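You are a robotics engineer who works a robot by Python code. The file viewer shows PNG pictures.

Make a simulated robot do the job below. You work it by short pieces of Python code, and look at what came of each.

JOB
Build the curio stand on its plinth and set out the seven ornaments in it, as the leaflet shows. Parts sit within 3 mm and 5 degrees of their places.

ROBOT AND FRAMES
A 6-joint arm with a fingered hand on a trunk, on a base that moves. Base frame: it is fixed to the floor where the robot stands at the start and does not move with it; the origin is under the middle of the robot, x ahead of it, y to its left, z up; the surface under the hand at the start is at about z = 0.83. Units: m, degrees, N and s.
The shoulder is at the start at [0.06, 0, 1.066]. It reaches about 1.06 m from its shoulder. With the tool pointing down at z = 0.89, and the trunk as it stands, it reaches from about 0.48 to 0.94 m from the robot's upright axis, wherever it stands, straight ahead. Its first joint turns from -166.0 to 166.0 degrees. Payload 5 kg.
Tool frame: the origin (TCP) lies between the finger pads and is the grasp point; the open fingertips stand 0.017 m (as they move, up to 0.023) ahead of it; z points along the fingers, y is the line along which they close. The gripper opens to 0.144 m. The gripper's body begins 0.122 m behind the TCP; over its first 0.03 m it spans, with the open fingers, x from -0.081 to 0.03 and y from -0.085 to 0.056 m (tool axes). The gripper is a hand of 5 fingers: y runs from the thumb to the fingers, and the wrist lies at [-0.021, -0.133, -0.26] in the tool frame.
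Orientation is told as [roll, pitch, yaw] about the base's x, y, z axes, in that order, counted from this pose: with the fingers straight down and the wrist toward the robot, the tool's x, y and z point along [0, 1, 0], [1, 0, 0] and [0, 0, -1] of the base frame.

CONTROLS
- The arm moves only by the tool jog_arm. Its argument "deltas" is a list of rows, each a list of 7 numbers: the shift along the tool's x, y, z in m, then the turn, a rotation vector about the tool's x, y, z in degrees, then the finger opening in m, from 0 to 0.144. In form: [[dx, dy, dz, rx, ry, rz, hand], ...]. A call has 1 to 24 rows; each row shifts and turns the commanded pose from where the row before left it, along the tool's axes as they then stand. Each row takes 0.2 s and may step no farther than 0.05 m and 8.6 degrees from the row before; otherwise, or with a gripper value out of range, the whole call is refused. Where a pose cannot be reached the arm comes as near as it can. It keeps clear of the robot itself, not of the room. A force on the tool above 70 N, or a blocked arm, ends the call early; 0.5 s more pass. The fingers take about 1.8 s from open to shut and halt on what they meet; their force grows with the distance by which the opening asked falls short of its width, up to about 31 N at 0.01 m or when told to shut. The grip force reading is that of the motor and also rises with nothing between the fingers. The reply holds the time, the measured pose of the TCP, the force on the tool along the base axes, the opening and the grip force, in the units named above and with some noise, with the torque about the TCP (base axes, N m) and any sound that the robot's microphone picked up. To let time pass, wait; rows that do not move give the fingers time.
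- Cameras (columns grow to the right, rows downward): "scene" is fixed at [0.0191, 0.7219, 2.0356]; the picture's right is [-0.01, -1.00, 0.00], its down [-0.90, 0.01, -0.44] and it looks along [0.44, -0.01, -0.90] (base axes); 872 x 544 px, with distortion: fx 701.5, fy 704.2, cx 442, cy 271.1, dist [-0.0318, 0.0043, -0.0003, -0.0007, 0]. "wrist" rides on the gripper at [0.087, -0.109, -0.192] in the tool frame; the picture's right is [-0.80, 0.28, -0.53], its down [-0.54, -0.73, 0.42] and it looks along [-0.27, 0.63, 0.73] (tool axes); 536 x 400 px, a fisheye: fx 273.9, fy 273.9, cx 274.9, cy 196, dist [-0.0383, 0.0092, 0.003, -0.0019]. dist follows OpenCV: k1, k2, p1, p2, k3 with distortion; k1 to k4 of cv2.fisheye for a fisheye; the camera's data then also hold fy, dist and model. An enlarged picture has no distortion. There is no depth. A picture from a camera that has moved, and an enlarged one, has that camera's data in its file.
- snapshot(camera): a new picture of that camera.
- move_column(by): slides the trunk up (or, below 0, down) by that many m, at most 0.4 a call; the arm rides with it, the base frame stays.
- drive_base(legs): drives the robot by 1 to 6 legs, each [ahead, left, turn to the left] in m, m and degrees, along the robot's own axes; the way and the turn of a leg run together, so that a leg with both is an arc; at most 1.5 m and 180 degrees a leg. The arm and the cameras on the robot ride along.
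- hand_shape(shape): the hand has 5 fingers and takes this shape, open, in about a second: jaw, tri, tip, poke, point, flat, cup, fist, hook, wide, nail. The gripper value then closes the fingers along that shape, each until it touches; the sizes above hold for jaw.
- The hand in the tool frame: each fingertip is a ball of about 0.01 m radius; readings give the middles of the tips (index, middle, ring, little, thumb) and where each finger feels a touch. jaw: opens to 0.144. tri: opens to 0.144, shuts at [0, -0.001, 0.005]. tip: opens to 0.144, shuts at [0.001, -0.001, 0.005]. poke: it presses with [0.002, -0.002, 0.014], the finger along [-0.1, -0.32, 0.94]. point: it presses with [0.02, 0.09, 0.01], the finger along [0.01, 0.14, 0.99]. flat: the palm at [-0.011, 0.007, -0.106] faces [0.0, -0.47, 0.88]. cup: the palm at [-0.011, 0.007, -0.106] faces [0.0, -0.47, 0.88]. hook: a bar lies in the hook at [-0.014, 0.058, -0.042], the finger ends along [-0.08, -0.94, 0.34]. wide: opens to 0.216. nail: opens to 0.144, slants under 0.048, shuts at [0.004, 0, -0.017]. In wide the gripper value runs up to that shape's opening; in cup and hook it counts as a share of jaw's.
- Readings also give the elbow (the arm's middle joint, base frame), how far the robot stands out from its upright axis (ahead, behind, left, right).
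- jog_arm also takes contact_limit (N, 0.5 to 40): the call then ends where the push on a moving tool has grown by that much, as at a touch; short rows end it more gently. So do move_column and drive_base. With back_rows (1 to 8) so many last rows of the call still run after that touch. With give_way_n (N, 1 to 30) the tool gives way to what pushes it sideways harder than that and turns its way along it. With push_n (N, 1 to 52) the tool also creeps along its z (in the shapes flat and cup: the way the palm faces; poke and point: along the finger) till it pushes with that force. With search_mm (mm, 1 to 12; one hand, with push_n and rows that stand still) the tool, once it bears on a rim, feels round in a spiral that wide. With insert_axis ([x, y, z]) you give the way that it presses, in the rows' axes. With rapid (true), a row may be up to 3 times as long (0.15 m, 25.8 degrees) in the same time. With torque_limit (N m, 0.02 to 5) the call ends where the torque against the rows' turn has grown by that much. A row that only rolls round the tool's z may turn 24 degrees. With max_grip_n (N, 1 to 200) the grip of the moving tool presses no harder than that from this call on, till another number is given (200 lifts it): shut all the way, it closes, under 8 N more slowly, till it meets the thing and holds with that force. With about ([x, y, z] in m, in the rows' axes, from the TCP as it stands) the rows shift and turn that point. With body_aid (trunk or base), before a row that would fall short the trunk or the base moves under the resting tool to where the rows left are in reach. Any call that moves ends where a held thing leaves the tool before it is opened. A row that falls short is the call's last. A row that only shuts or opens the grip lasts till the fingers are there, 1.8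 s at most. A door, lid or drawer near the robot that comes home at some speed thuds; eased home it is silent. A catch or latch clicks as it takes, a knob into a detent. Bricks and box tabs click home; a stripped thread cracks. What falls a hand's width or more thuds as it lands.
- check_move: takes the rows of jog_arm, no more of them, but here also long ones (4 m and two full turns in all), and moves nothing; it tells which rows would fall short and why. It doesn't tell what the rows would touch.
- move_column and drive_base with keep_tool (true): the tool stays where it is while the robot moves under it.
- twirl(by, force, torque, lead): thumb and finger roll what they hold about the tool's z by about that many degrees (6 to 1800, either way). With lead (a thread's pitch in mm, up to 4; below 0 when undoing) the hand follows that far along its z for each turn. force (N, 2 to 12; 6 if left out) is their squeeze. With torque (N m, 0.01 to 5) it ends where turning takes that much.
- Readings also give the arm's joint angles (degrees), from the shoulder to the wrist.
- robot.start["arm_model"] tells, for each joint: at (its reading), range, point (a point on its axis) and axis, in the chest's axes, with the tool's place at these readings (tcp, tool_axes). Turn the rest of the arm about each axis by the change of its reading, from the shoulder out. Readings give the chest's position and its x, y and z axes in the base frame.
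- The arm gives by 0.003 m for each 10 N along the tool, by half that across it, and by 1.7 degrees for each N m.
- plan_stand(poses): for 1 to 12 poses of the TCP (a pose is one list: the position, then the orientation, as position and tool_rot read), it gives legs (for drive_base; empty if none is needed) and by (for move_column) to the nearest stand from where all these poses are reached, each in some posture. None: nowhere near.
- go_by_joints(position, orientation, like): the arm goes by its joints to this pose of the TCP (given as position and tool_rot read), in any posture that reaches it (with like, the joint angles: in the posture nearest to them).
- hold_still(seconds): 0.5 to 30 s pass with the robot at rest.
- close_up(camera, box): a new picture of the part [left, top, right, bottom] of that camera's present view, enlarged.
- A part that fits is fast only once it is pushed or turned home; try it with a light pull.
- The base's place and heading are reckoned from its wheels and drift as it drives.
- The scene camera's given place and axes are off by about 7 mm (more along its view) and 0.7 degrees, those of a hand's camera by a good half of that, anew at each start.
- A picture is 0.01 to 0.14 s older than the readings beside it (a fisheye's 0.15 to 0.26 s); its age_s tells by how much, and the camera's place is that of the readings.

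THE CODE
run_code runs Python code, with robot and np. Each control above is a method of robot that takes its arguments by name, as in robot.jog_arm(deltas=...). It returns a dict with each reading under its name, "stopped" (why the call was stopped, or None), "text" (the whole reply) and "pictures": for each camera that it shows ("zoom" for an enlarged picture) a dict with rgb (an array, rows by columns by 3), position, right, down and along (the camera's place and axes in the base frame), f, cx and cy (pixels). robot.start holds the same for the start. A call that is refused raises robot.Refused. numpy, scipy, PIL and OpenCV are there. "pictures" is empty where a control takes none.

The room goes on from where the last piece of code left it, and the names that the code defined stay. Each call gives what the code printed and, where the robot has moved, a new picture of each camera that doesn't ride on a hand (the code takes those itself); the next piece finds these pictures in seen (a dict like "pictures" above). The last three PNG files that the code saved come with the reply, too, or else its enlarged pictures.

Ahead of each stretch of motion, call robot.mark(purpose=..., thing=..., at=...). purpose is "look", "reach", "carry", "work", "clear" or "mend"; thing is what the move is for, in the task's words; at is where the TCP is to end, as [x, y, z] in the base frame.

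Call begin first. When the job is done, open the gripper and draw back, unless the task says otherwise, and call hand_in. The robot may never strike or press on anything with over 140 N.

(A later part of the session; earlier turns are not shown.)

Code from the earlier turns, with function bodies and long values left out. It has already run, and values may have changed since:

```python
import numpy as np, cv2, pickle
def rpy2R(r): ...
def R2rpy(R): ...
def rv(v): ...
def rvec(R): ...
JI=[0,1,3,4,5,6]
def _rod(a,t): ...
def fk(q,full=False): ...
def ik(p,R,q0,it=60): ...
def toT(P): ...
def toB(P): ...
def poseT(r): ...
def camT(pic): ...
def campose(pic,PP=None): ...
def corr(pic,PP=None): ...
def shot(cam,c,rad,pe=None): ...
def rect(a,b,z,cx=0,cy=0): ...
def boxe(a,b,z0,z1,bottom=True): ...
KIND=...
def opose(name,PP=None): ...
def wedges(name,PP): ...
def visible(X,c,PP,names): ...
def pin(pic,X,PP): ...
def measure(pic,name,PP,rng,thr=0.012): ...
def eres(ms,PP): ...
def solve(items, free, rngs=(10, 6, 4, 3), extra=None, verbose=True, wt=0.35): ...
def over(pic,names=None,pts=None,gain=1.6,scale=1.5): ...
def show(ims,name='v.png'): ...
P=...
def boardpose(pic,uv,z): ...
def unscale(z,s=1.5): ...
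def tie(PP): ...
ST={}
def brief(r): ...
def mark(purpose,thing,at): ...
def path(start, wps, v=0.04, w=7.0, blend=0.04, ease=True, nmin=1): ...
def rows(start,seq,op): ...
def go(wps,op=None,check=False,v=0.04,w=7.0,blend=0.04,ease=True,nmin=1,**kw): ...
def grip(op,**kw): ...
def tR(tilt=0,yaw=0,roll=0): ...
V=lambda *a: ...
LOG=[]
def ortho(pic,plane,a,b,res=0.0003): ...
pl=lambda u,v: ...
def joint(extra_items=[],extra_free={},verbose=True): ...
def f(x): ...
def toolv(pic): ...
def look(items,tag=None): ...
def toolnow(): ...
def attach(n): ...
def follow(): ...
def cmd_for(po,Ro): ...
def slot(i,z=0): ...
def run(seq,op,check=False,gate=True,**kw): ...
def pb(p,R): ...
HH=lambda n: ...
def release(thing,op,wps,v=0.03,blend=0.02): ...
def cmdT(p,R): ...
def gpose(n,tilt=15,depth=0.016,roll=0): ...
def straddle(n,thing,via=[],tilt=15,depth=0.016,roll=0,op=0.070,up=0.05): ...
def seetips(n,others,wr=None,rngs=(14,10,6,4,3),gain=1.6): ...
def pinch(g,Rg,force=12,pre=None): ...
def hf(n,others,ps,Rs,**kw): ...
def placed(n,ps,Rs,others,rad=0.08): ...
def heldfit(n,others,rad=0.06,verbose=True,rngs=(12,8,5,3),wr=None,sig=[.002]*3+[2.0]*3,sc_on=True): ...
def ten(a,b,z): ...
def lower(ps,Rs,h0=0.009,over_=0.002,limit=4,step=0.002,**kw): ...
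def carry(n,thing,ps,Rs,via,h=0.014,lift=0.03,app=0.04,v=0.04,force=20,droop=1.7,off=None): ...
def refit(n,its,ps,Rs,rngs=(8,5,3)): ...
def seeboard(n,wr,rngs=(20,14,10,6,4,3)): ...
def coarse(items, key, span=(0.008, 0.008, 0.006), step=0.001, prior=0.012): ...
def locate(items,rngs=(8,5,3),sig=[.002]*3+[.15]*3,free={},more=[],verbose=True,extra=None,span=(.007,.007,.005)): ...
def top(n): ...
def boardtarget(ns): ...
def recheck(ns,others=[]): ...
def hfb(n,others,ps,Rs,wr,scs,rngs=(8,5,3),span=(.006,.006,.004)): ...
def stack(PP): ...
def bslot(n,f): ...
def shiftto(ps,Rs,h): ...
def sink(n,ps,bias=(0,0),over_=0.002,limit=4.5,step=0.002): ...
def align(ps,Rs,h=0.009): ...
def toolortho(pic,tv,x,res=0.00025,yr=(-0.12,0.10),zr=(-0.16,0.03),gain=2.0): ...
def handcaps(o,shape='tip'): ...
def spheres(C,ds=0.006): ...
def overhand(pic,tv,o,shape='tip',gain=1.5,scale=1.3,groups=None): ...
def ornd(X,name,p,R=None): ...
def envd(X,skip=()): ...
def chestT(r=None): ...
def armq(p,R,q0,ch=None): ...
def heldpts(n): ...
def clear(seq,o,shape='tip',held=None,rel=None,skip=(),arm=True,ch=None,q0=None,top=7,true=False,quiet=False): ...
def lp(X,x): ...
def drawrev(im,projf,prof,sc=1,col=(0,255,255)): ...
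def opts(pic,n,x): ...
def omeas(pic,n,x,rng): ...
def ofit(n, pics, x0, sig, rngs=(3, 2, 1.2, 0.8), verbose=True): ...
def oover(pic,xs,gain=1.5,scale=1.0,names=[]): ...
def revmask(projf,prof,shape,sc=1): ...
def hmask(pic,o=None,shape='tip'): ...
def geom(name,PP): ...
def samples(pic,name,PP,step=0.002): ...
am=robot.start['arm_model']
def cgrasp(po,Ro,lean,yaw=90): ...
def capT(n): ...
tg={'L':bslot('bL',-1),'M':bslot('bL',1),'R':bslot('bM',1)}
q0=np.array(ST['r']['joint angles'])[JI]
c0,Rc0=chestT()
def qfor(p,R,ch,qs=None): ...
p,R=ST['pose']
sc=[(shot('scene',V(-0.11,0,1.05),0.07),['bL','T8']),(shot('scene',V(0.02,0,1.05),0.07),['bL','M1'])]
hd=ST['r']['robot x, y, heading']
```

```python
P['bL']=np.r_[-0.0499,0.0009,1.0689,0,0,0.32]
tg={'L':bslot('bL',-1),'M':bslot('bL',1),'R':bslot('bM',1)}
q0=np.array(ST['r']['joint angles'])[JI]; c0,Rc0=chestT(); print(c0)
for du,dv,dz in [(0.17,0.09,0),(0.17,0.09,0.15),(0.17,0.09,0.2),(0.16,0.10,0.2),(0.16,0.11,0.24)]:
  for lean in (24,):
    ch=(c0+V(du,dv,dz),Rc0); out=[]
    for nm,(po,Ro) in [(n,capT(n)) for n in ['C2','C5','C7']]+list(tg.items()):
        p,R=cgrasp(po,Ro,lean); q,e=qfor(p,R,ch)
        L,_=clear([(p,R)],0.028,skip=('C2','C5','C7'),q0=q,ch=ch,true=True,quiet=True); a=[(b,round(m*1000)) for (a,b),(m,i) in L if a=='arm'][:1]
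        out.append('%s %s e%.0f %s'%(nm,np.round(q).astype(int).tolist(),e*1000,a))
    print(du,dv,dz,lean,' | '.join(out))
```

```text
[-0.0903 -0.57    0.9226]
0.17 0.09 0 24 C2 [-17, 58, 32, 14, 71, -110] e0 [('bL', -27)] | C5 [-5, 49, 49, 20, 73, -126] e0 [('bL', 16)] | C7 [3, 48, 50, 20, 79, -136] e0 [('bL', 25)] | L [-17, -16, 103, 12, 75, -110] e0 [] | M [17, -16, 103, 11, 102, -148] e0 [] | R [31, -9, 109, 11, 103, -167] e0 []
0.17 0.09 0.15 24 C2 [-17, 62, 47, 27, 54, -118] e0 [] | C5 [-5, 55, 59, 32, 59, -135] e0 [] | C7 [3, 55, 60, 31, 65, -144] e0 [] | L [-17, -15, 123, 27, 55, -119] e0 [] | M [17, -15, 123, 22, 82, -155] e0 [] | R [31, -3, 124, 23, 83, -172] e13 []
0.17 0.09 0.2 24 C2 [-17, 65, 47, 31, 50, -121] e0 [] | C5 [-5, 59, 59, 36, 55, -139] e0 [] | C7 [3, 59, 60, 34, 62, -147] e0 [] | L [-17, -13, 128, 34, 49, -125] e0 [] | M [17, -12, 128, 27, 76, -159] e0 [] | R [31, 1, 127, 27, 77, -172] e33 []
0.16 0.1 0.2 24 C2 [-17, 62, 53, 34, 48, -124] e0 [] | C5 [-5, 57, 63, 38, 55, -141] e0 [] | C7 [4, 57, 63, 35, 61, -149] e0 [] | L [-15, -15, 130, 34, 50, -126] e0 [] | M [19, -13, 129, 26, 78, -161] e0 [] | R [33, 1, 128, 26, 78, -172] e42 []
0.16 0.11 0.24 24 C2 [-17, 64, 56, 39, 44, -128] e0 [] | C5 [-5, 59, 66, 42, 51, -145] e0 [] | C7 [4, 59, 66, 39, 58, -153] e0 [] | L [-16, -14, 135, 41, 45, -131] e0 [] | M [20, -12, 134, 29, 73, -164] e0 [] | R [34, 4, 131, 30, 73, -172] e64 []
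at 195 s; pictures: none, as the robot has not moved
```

```python
for du,dv,dz in [(0.2,0.09,0.10),(0.21,0.09,0.13),(0.23,0.09,0.12)]:
    ch=(c0+V(du,dv,dz),Rc0); out=[]
    for nm,(po,Ro),lean in [('C2',capT('C2'),26),('C5',capT('C5'),22),('C7',capT('C7'),20),('L',tg['L'],26),('M',tg['M'],22),('R',tg['R'],20)]:
        p,R=cgrasp(po,Ro,lean); q,e=qfor(p,R,ch)
        L,_=clear([(p,R)],0.028,skip=('C2','C5','C7'),q0=q,ch=ch,true=True,quiet=True); a=[(b,round(m*1000)) for (a,b),(m,i) in L if a=='arm'][:1]
        out.append('%s %s e%.0f %s'%(nm,np.round(q).astype(int).tolist(),e*1000,a))
    print(du,dv,dz,' | '.join(out))
b=robot.snapshot(camera='scene')['pictures']['scene']; b['cam']='scene'
a=np.linspace(0,6.28,80)
pts=np.r_[[V(0.12+0.319*np.cos(t),-0.481+0.319*np.sin(t),z) for t in a for z in (0.05,0.3)]]
show(over(b,[],pts,gain=1.5,scale=1.6),'v1.png')
```

```text
0.2 0.09 0.1 C2 [-20, 60, 44, 24, 54, -113] e0 [('bL', 39)] | C5 [-8, 55, 52, 25, 65, -127] e0 [] | C7 [0, 55, 51, 22, 74, -135] e0 [] | L [-22, -16, 117, 21, 56, -110] e0 [] | M [12, -16, 116, 18, 87, -146] e0 [] | R [26, -6, 119, 17, 89, -164] e0 []
0.21 0.09 0.13 C2 [-20, 62, 44, 25, 52, -113] e0 [] | C5 [-9, 57, 53, 27, 62, -128] e0 [] | C7 [0, 57, 52, 25, 70, -135] e0 [] | L [-23, -15, 120, 24, 50, -110] e0 [] | M [10, -16, 120, 21, 81, -146] e0 [] | R [25, -5, 122, 20, 84, -164] e0 []
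0.23 0.09 0.12 C2 [-22, 64, 39, 22, 54, -110] e0 [('bL', 37)] | C5 [-10, 57, 51, 26, 62, -125] e0 [] | C7 [-2, 56, 51, 24, 70, -133] e0 [] | L [-26, -14, 118, 22, 50, -105] e0 [] | M [7, -16, 120, 21, 80, -141] e0 [] | R [22, -7, 123, 21, 83, -161] e0 []
at 195 s; pictures: v1.png
```

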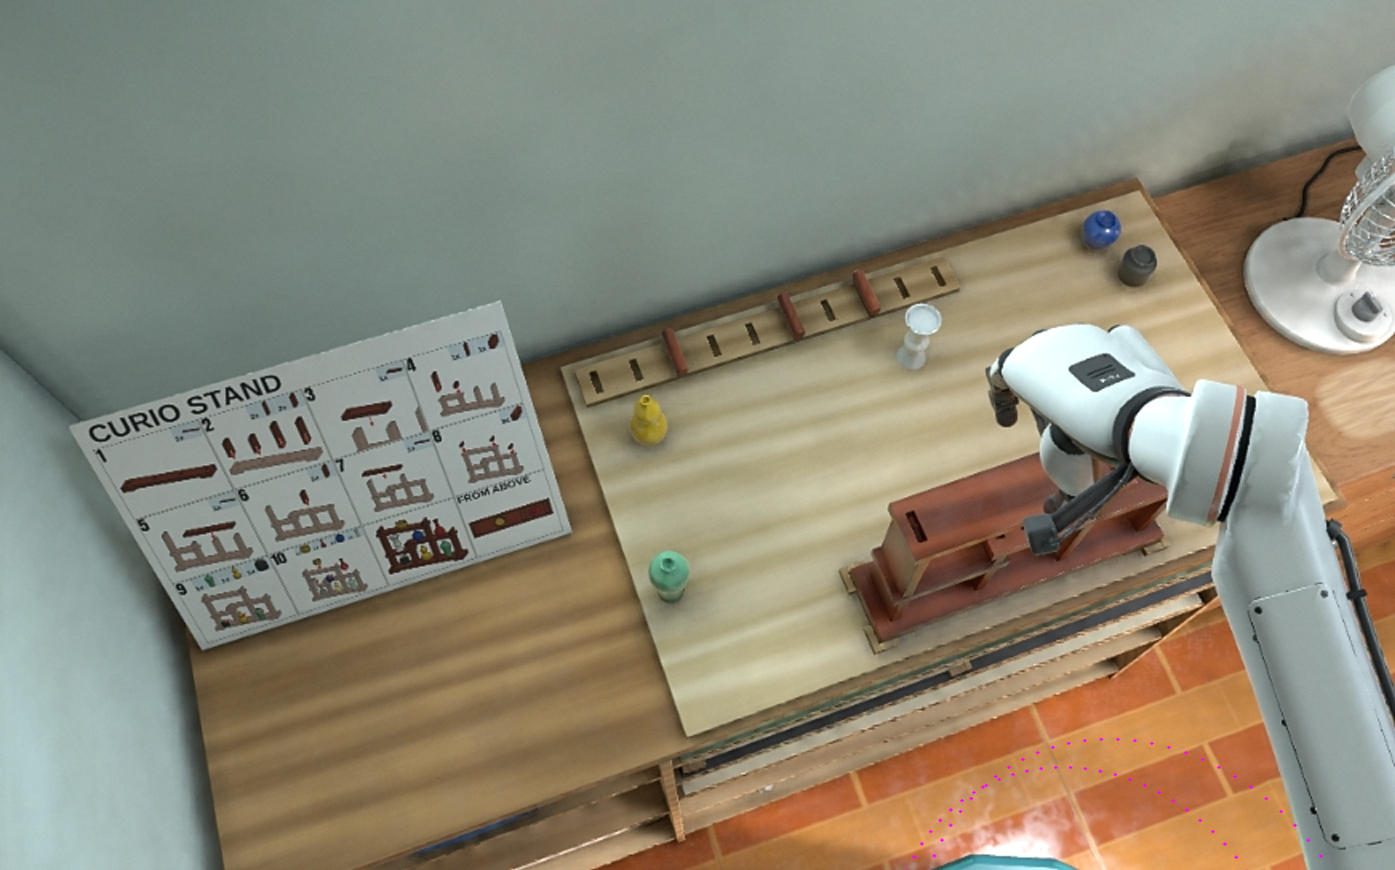

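```python
g,Rg=cgrasp(*capT('C5'),22)
mark('reach','scroll cap',g)
def rebase(r):
    ST['r']=r; p,R=poseT(r); ST['pose']=(p+ST['bias'],R); brief(r); print(r['robot x, y, heading'],chestT()[0])
r=robot.drive_base(legs=[[0.09,-0.20,0]]); rebase(r)
r=robot.move_column(by=0.12,keep_tool=True); rebase(r)
print(ST['pose'], ST['bias'], ST['off'])
```

```text
t=196.5 stop: None | p [0.1376 0.0935 1.1506] F [-0.4  0.4  0.2] open 0.0712 grip 0.1 tips [0.0004, 0.0466, 0.0061] [-0.0004, -0.047, 0.004] q [4.5, -6.9, 0.0, 83.0, -24.0, 79.6, -29.7]
[0.0157, 0.125, 18.7] [ 0.1057 -0.4798  0.9226]
t=198.9 stop: None | p [0.1381 0.0944 1.1506] F [-0.8  0.7 -1. ] open 0.0712 grip 0.0 tips [0.0004, 0.0466, 0.0061] [-0.0004, -0.047, 0.004] q [4.5, -10.5, 0.0, 103.8, -17.4, 58.8, -22.3]
[0.0157, 0.1249, 18.7] [ 0.1065 -0.4796  1.044 ]
(array([0.1326, 0.0931, 1.1471]), array([[-0.9953, -0.0129,  0.096 ],
       [-0.014 ,  0.9998, -0.0109],
       [-0.0958, -0.0122, -0.9953]])) [-0.0055 -0.0013 -0.0035] [0.0088 0.0003 0.0028]
at 199 s; pictures: scene
```

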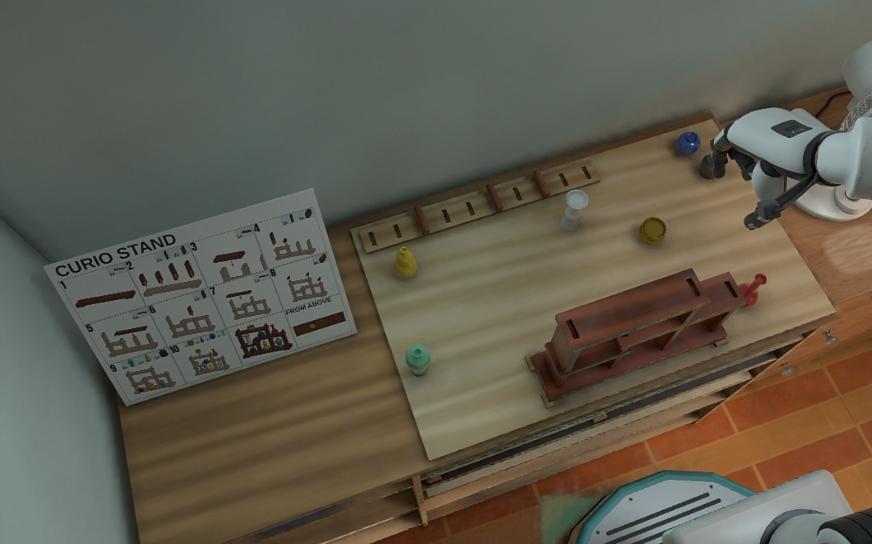

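```python
ALL=['plinth','bS','bM','bL','M6','M9','T0','T4','S3','T8','M1']
sc=[(shot('scene',c,0.06),ALL) for c in [V(-0.14,0,1.04),V(0.04,0,1.05),V(0.13,0,0.97),V(-0.06,-0.02,0.95),V(-0.14,-0.02,0.89),V(0.08,-0.03,0.88)]]
old={k:P[k].copy() for k in ALL}
solve(sc,{'bL':(None,[.001,.001,.0003,.1,.1,.5]),'bM':(None,[.001,.001,.0003,.1,.1,.5]),'bS':(None,[.001,.001,.0003,.1,.1,.5]),'plinth':(None,[.001,.001,0,0,0,.5])},rngs=(5,3,3))
for k in ['plinth','bS','bM','bL']: print(k,P[k]-old[k])
show([over(a,gain=1.5,scale=1.1) for a,_ in sc[1:3]],'v1.png')
g,Rg=cgrasp(*capT('C5'),22); gc,Rc=cmdT(g,Rg)
hov=gc+V(0,-0.008,0.028)
wps=[(hov+V(0.015,-0.03,0.09),Rc),(hov,Rc)]
seq=path(ST['pose'],wps,v=0.04,w=7,blend=0.05)
clear(seq,0.05); run(seq,0.03,check=True)
```

```text
bL [-0.0499  0.0008  1.069   0.015  -0.0553  0.3585] +- [0.0001 0.0001 0.0003 0.094  0.0592 0.0352]
bM [ 0.051   0.0018  0.985  -0.0551  0.002   0.2382] +- [0.0001 0.0001 0.0003 0.0959 0.0593 0.0373]
bS [-0.1001  0.0007  0.9448  0.0192 -0.0109  0.363 ] +- [0.0001 0.0001 0.0003 0.096  0.0945 0.0736]
plinth [-0.0004  0.0009  0.8608  0.      0.      0.2735] +- [0.0001 0.0001 0.     0.     0.     0.0598]
fit: (45, 0.6151040841418525)
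plinth [-0.      0.      0.      0.      0.      0.0495]
bS [-0.0003 -0.0001 -0.      0.0192 -0.0109 -0.0145]
bM [-0.0001 -0.0002 -0.     -0.0551  0.002  -0.0285]
bL [-0.     -0.0001  0.0001  0.015  -0.0553  0.0385]
CLEAR mm: thumb/C5 27@17, index/C5 28@17, thumb/rack 33@17, index/rack 33@17 | rows 18
   q min [  -8.  -10.   55.  -16.   46. -127.    0.] max [  4.4  52.3 104.4  25.5  68.  -24.    0. ] end [  -8.   52.   55.   25.   64. -127.    0.]
18 every row is in reach
fingertips at the last pose, as now bent (base frame): [[0.727, 0.655, 0.889], [0.728, 0.602, 0.961], [0.746, 0.603, 0.981], [0.757, 0.606, 0.995], [0.756, 0.567, 0.891]]
at 199 s; pictures: scene, v1.png
```

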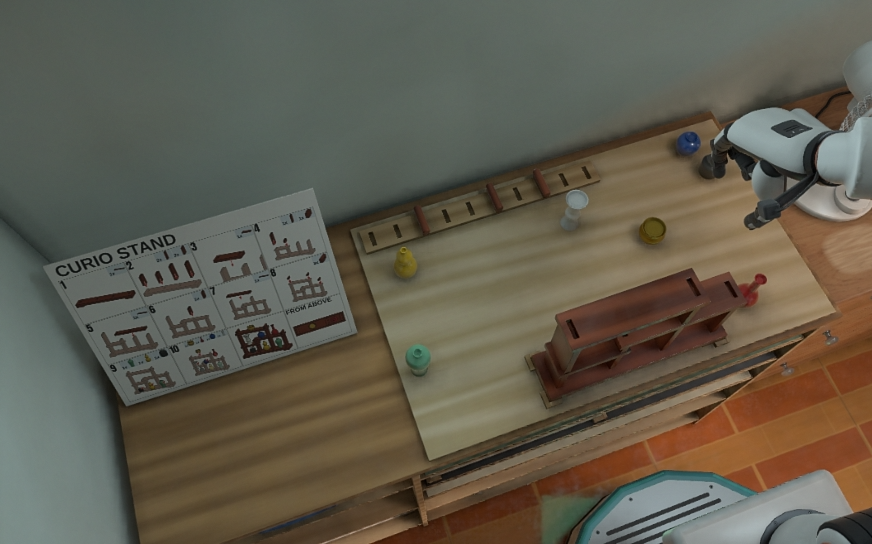

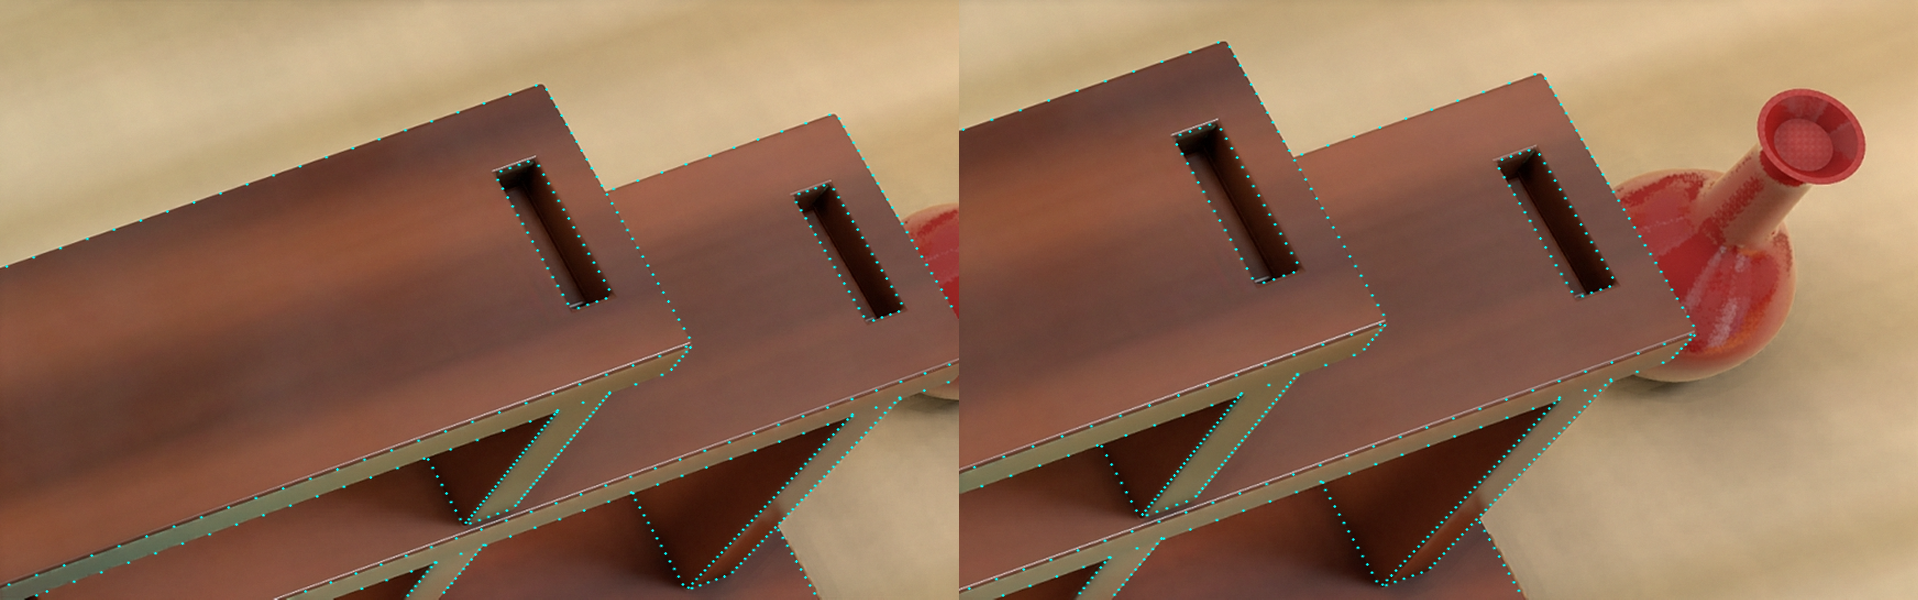

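```python
mark('reach','scroll cap',g)
r=run(seq,0.030)
k,it=look([(P['C5'][:3]+V(0,0,0.02),0.06,['C5']),(P['C5'][:3]+V(0,0,0.02),0.17,['C2','C5','C7'])])
s1=shot('scene',P['C5'][:3]+V(0,-0.02,0.06),0.08)
show([over(a,gain=1.5,scale=1.3) for a,_ in it],'v1.png'); show(overhand(s1,toolnow(),r['opening'],gain=1.7,scale=1.6),'v2.png')
```

```text
t=203.5 stop: None | p [-0.1188  0.3584  0.8949] F [-0.3 -0.4  0. ] open 0.0266 grip 0.1 tips [0.0002, 0.0254, 0.0062] [-0.0005, -0.0264, 0.0054] q [-7.4, 52.2, 0.0, 54.8, 25.1, 64.9, -127.1]
at 204 s; pictures: scene, v1.png, v2.png
```

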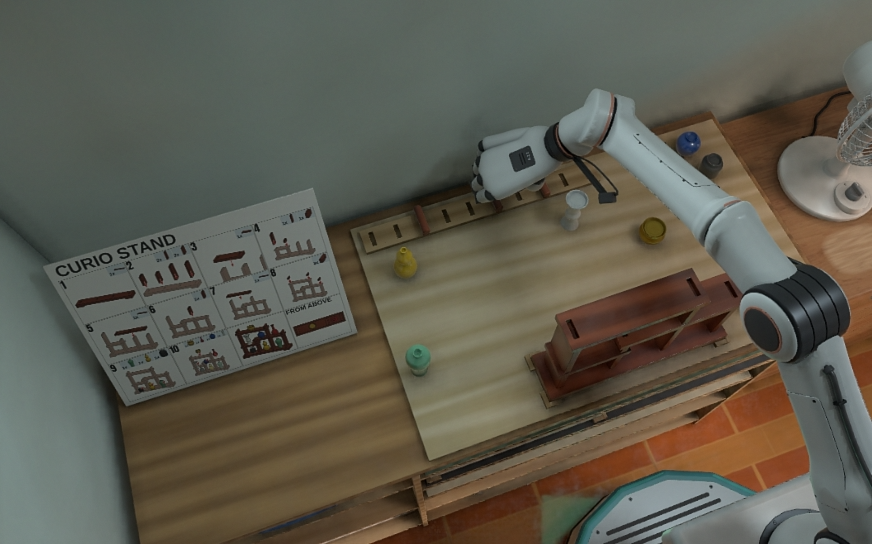

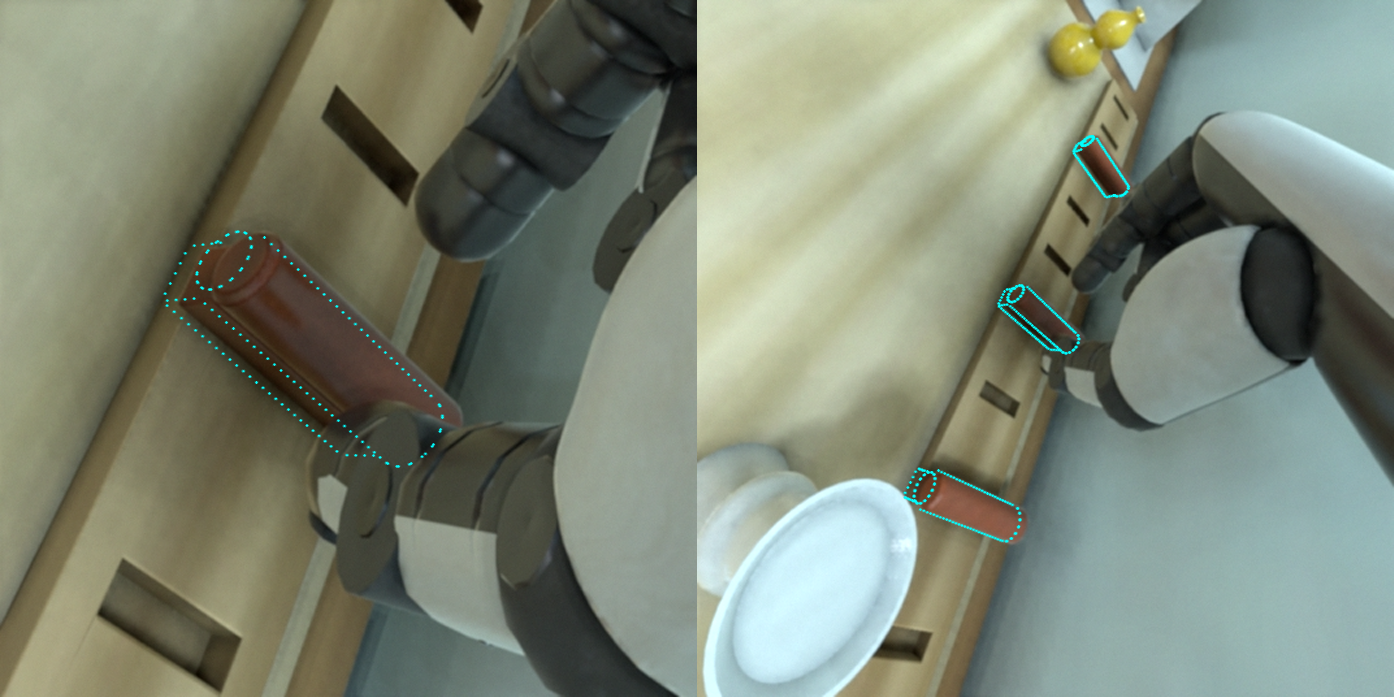

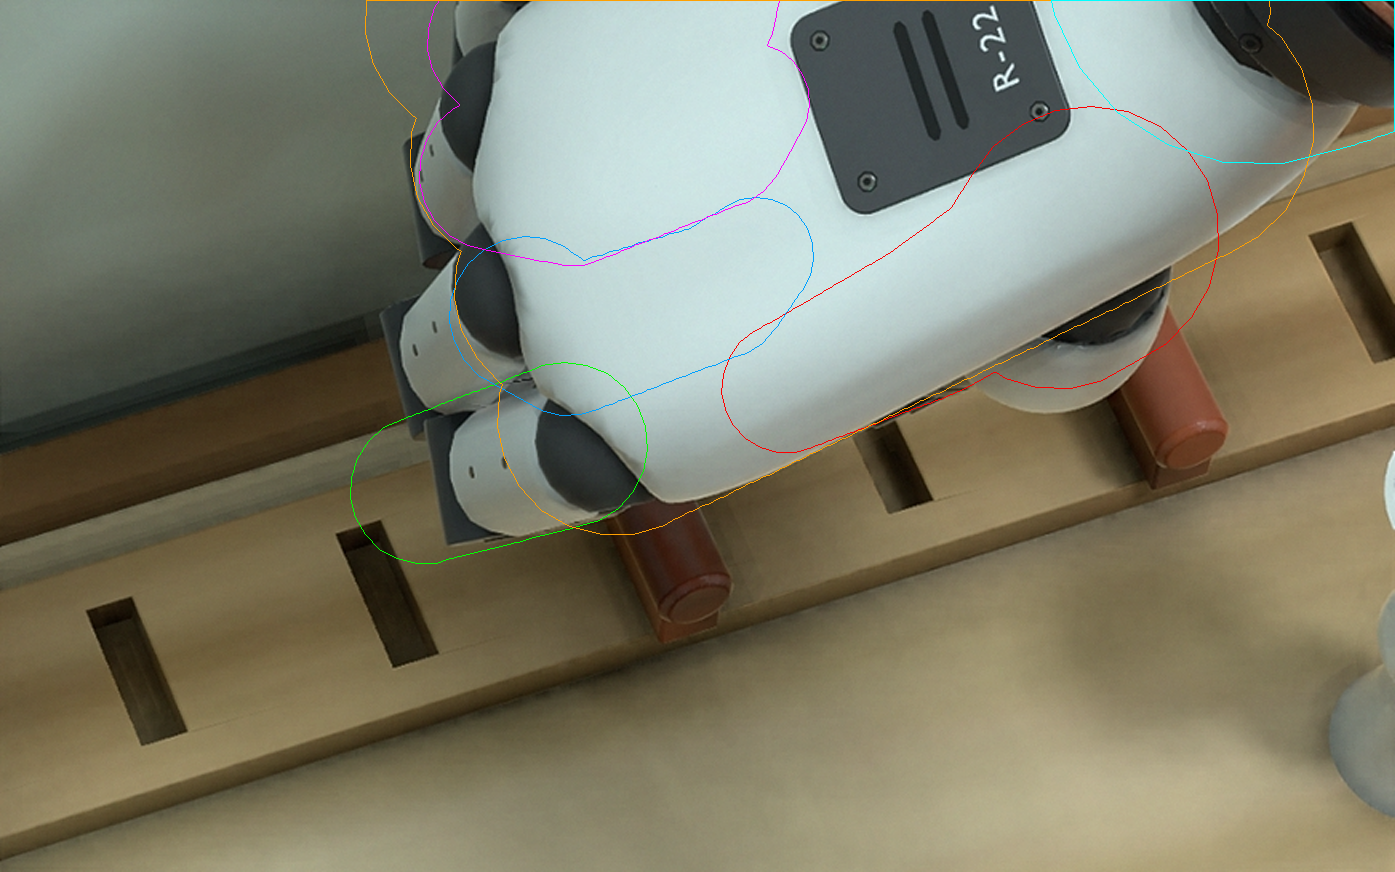

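```python
src=r'''
KIND['rack']='rack'
_geom1=globals().get('_geom1') or geom
def geom(name,PP):
    if name!='rack': return _geom1(name,PP)
    pr,sa,sb=PP['rk']; E=[]
    for i in range(10): E+=rect(sa,sb,0,(i-4.5)*pr)
    return np.array(E,float),np.array([((-0.25,-0.028,-0.009),(0.25,0.028,0))],float)
'''
exec(src); open('/workdir/runs/start0/lib7.py','a').write(src)
s=open('/workdir/runs/start0/lib2.py').read(); a=s.index('def measure'); b=s.index('def eres')
src=s[a:b].replace("(red>0.18)","((red>0.18)|(name=='rack'))"); exec(src); open('/workdir/runs/start0/lib7.py','a').write(src)
P['rk']=V(0.05025,0.009,0.0312); P['rack']=V(-0.1424,0.3671,0.8457,0,0,0.22)
rs=[(hmask(shot('scene',V(u,0.367,0.8457),0.06)),['rack']) for u in (-0.33,-0.22,0.06)]
solve(rs,{'rack':(None,[.001,.001,0,0,0,.3]),'rk':(None,[.0002,.0005,.0005])},rngs=(6,4,3))
def wloc(items,free={},more=[],rngs=(8,5,3),sig=[.003]*3+[.4]*3,span=(.007,.007,.005),verbose=True,mask=True):
    k,it=look(items); fr={k:(P[k].copy(),sig)}; fr.update({n:(P[n].copy() if m is None else m,s) for n,(m,s) in free.items()})
    st=[(p,[n for n in ns if n not in free]) for p,ns in it]
    if mask:
        for p,_ in it: hmask(p)
    if span is not None:
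        b=coarse(st,k,span)
        for n in free:
            if n==ST.get('held'): P[n]=P[n].copy(); P[n][:3]+=b
        if mask:
            for p,_ in it: p['hand']=(p['hand'][0],toolv(p))
    solve(it+more,fr,rngs=rngs,verbose=verbose)
    p,R=toolv(it[0][0]); ST['off']=p-ST['pose'][0]; ST['offR']=rvec(R@ST['pose'][1].T); ST['tv']=(p,R); LOG[-1]['tv']=(p,R)
    print('tool seen',p,'seen-cmd',ST['off'],ST['offR'],'read-cmd',poseT(ST['r'])[0]-ST['pose'][0])
    return it
it=wloc([(P['C5'][:3]+V(0,0,0.01),0.06,['C5','rack']),(P['C7'][:3]+V(-0.02,0,0.005),0.05,['C7','rack']),(P['C2'][:3]+V(0.03,0,0.005),0.07,['C2','rack'])],rngs=(10,7,4,3))
show([over(a,gain=1.5,scale=1.2) for a,_ in it],'v1.png')
p,R=ST['tv']; tips=p+np.array(ST['r']['fingertips'])@R.T; print((tips[[0,4]]-P['C5'][:3]))
```

```text
rack [-0.1423  0.3671  0.8457  0.      0.      0.2053] +- [0.0001 0.0001 0.     0.     0.     0.0443]
rk [0.0503 0.0092 0.0312] +- [0.     0.0001 0.0002]
fit: [('rack', 76, 76, 0.11), ('rack', 89, 89, 0.06), ('rack', 38, 38, 0.06)]
coarse pe58 [ 0.    -0.001 -0.004]
pe58 [-0.003  -0.0042 -0.0027  0.3689 -0.0655 -0.0545] +- [0.0003 0.0007 0.0006 0.1978 0.0608 0.0676]
fit: [('C5', 82, 112, 0.61), ('rack', 77, 77, 0.52), ('C7', 87, 122, 0.85), ('rack', 38, 38, 0.38), ('C2', 81, 100, 0.73), ('rack', 130, 130, 0.62)]
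tool seen [-0.1182  0.357   0.8906] seen-cmd [ 0.0087 -0.0006 -0.0006] [0.0261 0.0096 0.1278] read-cmd [0.008  0.0009 0.0037]
[[-0.0263 -0.0082  0.039 ]
 [ 0.0255 -0.0078  0.0401]]
at 204 s; pictures: v1.png
```

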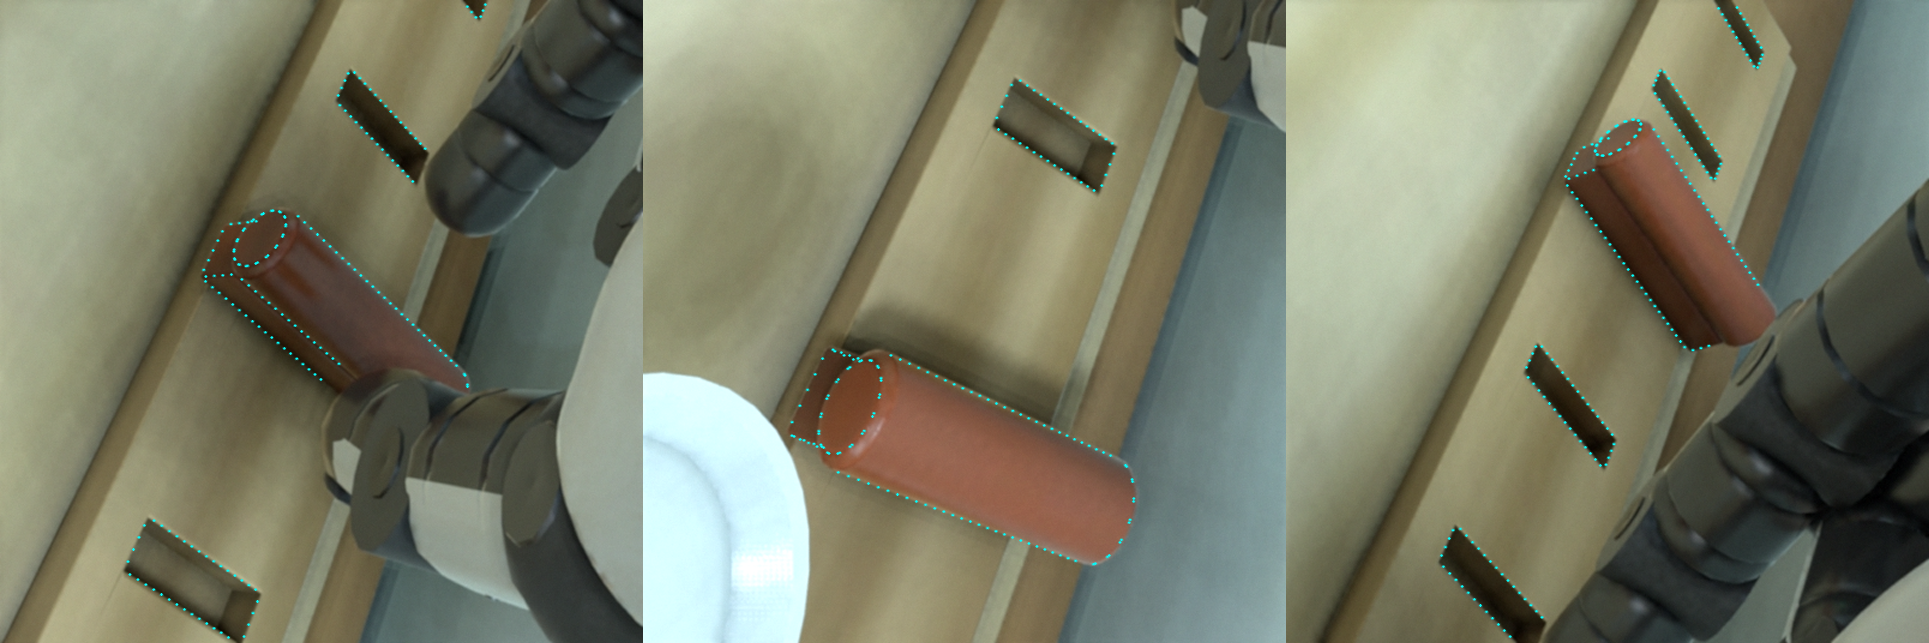

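```python
HP=[]
def handpics(tag):
    p,R=toolnow(); HP.append(dict(tag=tag,tv=(p,R),r=ST['r'],s=shot('scene',p+R@V(0,0,-0.04),0.085),w=shot('wrist',p+R@V(0,0,-0.025),0.07,LOG[-1]['k'])))
handpics('o30')
def cgrasp(po,Ro,lean,yaw=90):
    R=Ro@tR(0,yaw,-lean if yaw>0 else lean)
    return po+Ro@V(0,0,P['cap'][0]+0.0010)-R@V(0.0,-0.0005,0.0055),R
g,Rg=cgrasp(*capT('C5'),22); gc,Rc=cmdT(g,Rg)
r=go([(gc+V(0,0,0.008),Rc),(gc,Rc)],0.030,v=0.012,blend=0.006)
it=wloc([(P['C5'][:3]+V(0,0,0.01),0.05,['C5','rack']),(P['C7'][:3]+V(-0.02,0,0.005),0.05,['C7','rack']),(P['C2'][:3]+V(0.03,0,0.005),0.07,['C2','rack'])],rngs=(6,4,3),span=(.003,.003,.003))
p,R=ST['tv']; tips=p+np.array(ST['r']['fingertips'])@R.T; print((tips[[0,4]]-P['C5'][:3]), g-p)
show([over(it[0][0],None,tips[[0,4]],gain=1.7,scale=1.5)],'v1.png')
```

```text
t=204.8 stop: None | p [-0.1194  0.3658  0.8694] F [ 1.1 -0.3 -0.2] open 0.0266 grip 0.0 tips [0.0002, 0.0254, 0.0062] [-0.0005, -0.0264, 0.0054] q [-7.4, 54.9, 0.0, 53.7, 26.8, 63.1, -128.3]
coarse pe59 [-0.002 -0.001  0.002]
pe59 [-0.0015 -0.0047 -0.0007  0.1422 -0.091  -0.1627] +- [0.0003 0.0006 0.0006 0.2073 0.0534 0.0685]
fit: [('C5', 83, 105, 0.57), ('rack', 44, 44, 0.62), ('C7', 83, 123, 0.98), ('rack', 38, 38, 0.25), ('C2', 76, 95, 0.72), ('rack', 123, 123, 0.67)]
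tool seen [-0.1195  0.3646  0.8681] seen-cmd [ 0.0069 -0.0011  0.001 ] [-0.0446  0.1537 -0.1282] read-cmd [0.0071 0.0001 0.0023]
[[-0.0277 -0.0004  0.0166]
 [ 0.0242 -0.0001  0.0174]] [ 0.0017  0.0005 -0.0016]
at 205 s; pictures: scene, v1.png
```

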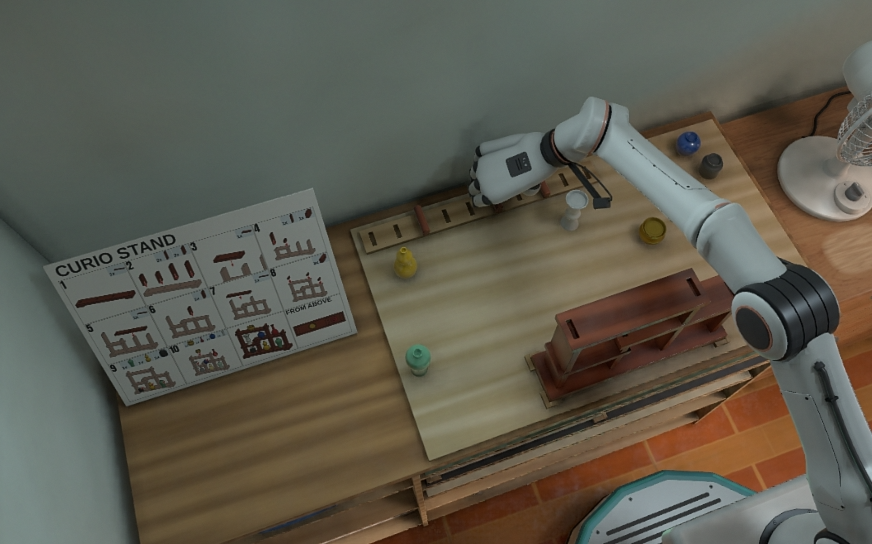

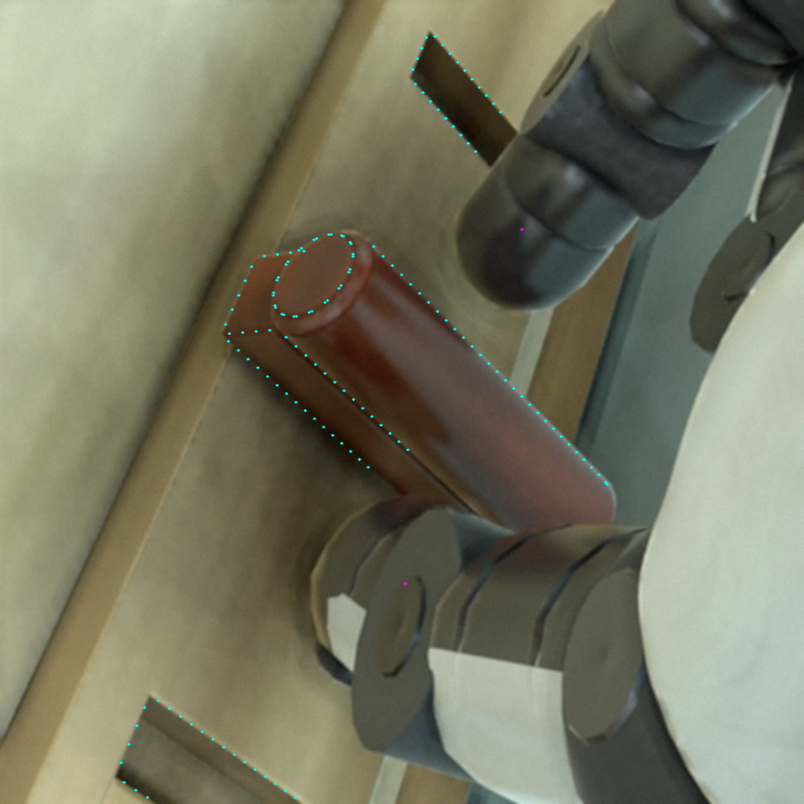

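```python
p,R=ST['pose']; p2=p+V(0.0021,0.0004,-0.0017)
r=run([(p2,R),(p2,R)],[0.026,0.0],max_grip_n=14)
it=wloc([(P['C5'][:3]+V(0,0,0.01),0.05,['C5','rack']),(P['C7'][:3]+V(-0.02,0,0.005),0.05,['C7','rack']),(P['C2'][:3]+V(0.03,0,0.005),0.07,['C2','rack'])],rngs=(6,4,3),span=(.003,.003,.003),free={'C5':(None,[.0005,.0005,.0003,1,2,1.5])})
p,R=ST['tv']; tips=p+np.array(ST['r']['fingertips'])@R.T; print((tips[[0,4]]-P['C5'][:3]), g-p)
attach('C5'); print(ST['rel'][0]); handpics('cap')
show([over(it[0][0],None,tips[[0,4]],gain=1.7,scale=1.5),over(HP[-1]['s'],gain=1.7,scale=1.2)],'v1.png')
```

```text
t=206.5 stop: None | p [-0.1187  0.3674  0.8685] F [ 0.4  0.4 -0.4] open 0.009 grip 13.9 tips [0.0018, 0.0132, 0.0059] [0.0006, -0.0171, 0.0039] q [-7.2, 55.0, 0.0, 53.7, 27.0, 63.1, -128.6]
   > touch: [[0.0009, 0.0058, 0.0052], -, -, -, [0.0012, -0.0094, 0.0052]]
coarse pe60 [ 0.     0.    -0.001]
pe60 [-0.0024 -0.0047 -0.0029  0.0545 -0.1267 -0.0675] +- [0.0003 0.0007 0.0007 0.2189 0.0661 0.0821]
C5 [-0.1171  0.3675  0.8458 -0.0925  0.4288  0.9754] +- [0.0003 0.0004 0.0003 0.6299 1.2132 0.8053]
fit: [('C5', 50, 95, 0.97), ('rack', 40, 40, 0.58), ('C7', 70, 122, 0.95), ('rack', 38, 38, 0.35), ('C2', 78, 97, 0.63), ('rack', 126, 126, 0.73)]
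tool seen [-0.1173  0.3651  0.8651] seen-cmd [ 0.007  -0.0011 -0.0003] [-0.0548  0.1256 -0.1739] read-cmd [0.0056 0.0013 0.0031]
[[-0.0134 -0.0019  0.0132]
 [ 0.0169 -0.0015  0.0154]] [-0.0004  0.0001  0.0014]
[ 0.005  -0.0002  0.0188]
at 206 s; pictures: scene, v1.png
```

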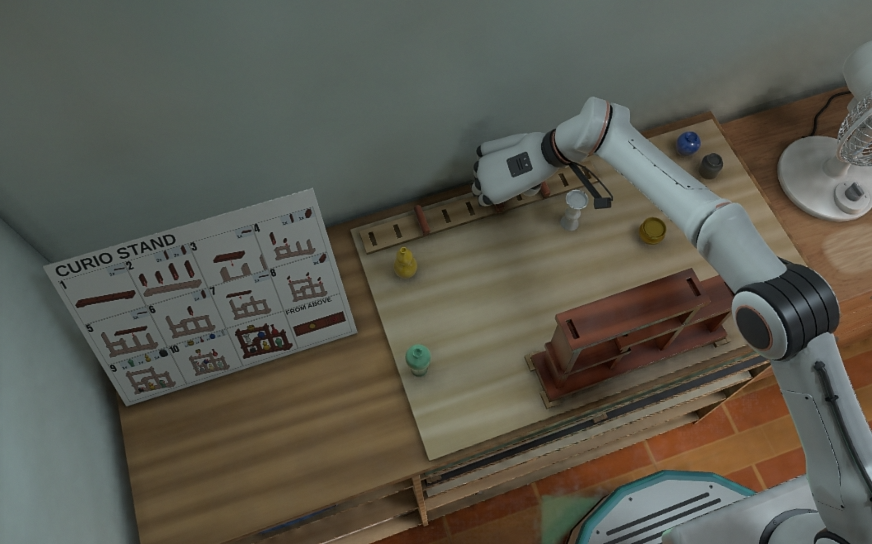

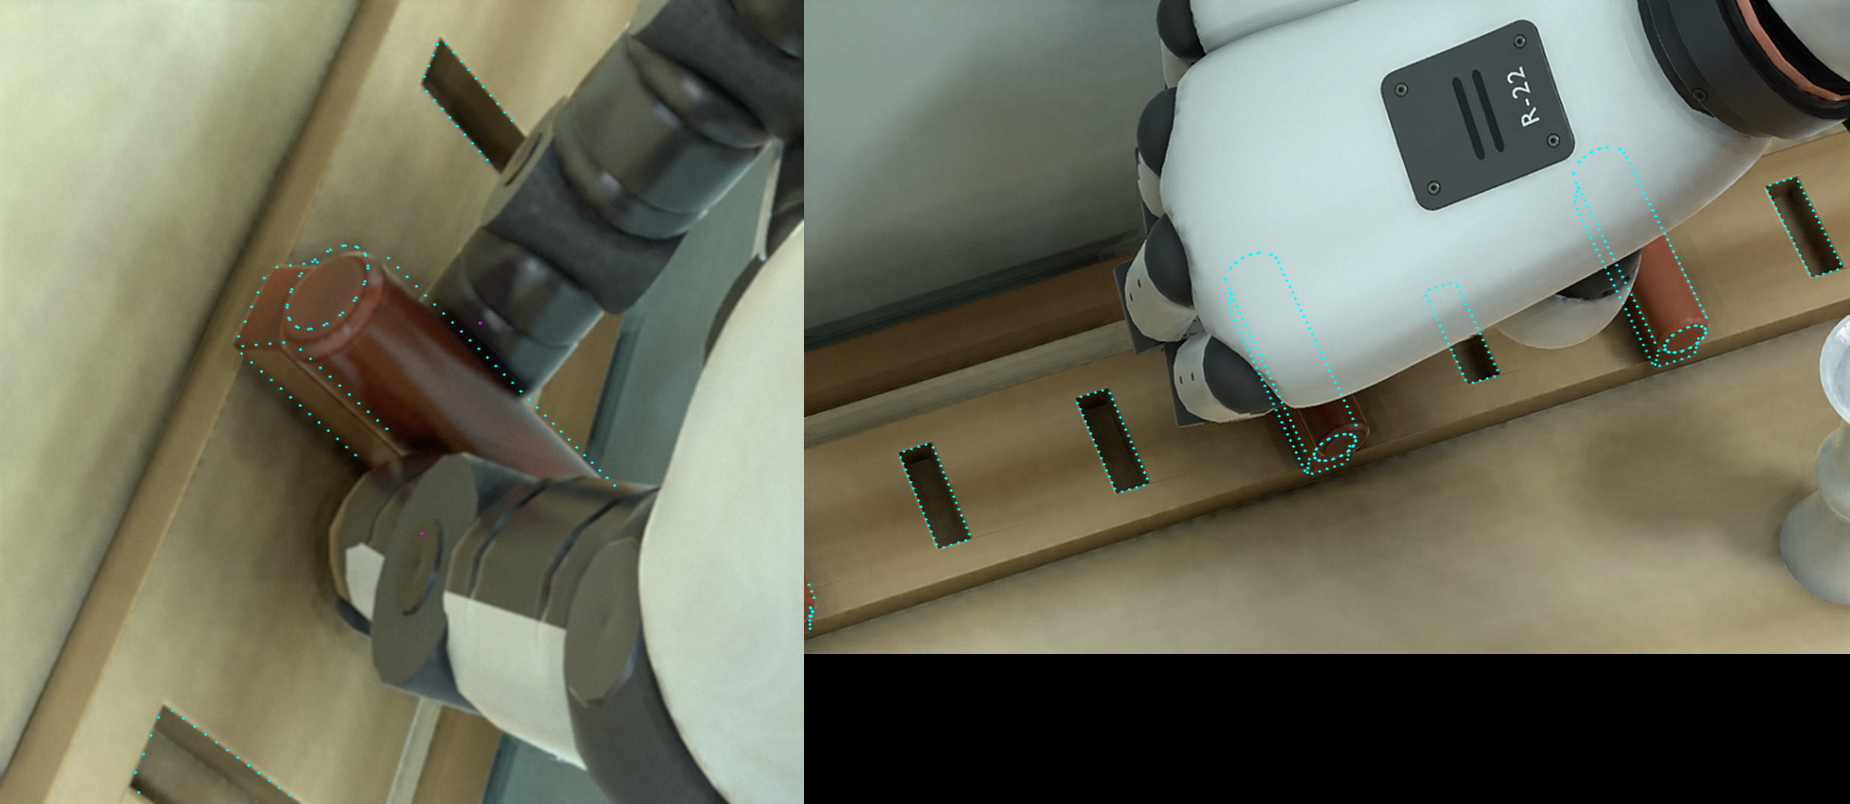

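```python
P['cap'][3]=0.0021
s1=hmask(shot('scene',P['C5'][:3]+V(0,-0.022,0.01),0.025)); s1.pop('hand')
P['C5']=V(-0.1171,0.3673,0.8461,0,4.5,0.4)
k=it[0][0]['pe']
solve(it+[(s1,['C5'])],{k:(None,[.002]*3+[.3]*3),'C5':(None,[.0005,.0005,.0005,1.5,3,1.5])},rngs=(8,6,4,3))
p,R=toolv(it[0][0]); ST['off']=p-ST['pose'][0]; ST['offR']=rvec(R@ST['pose'][1].T); ST['tv']=(p,R); attach('C5'); print(ST['off'],ST['offR'],ST['rel'][0])
show([over(it[0][0],gain=1.7,scale=1.5),over(s1,gain=2.2,scale=1.2)],'v1.png')
```

```text
pe60 [-0.0024 -0.0048 -0.0028  0.0655 -0.1443 -0.0631] +- [0.0003 0.0006 0.0006 0.1907 0.0622 0.0753]
C5 [-0.1172  0.3674  0.846  -0.1894  5.7683  1.7329] +- [0.0002 0.0002 0.0003 0.465  0.8433 0.4748]
fit: [('C5', 68, 81, 0.71), ('rack', 40, 40, 0.53), ('C7', 70, 120, 1.12), ('rack', 38, 38, 0.32), ('C2', 78, 96, 0.55), ('rack', 127, 127, 0.66), ('C5', 58, 117, 0.8)]
[ 0.007  -0.0012 -0.0002] [-0.0438  0.1081 -0.1694] [ 0.0049 -0.0001  0.0187]
at 206 s; pictures: v1.png
```

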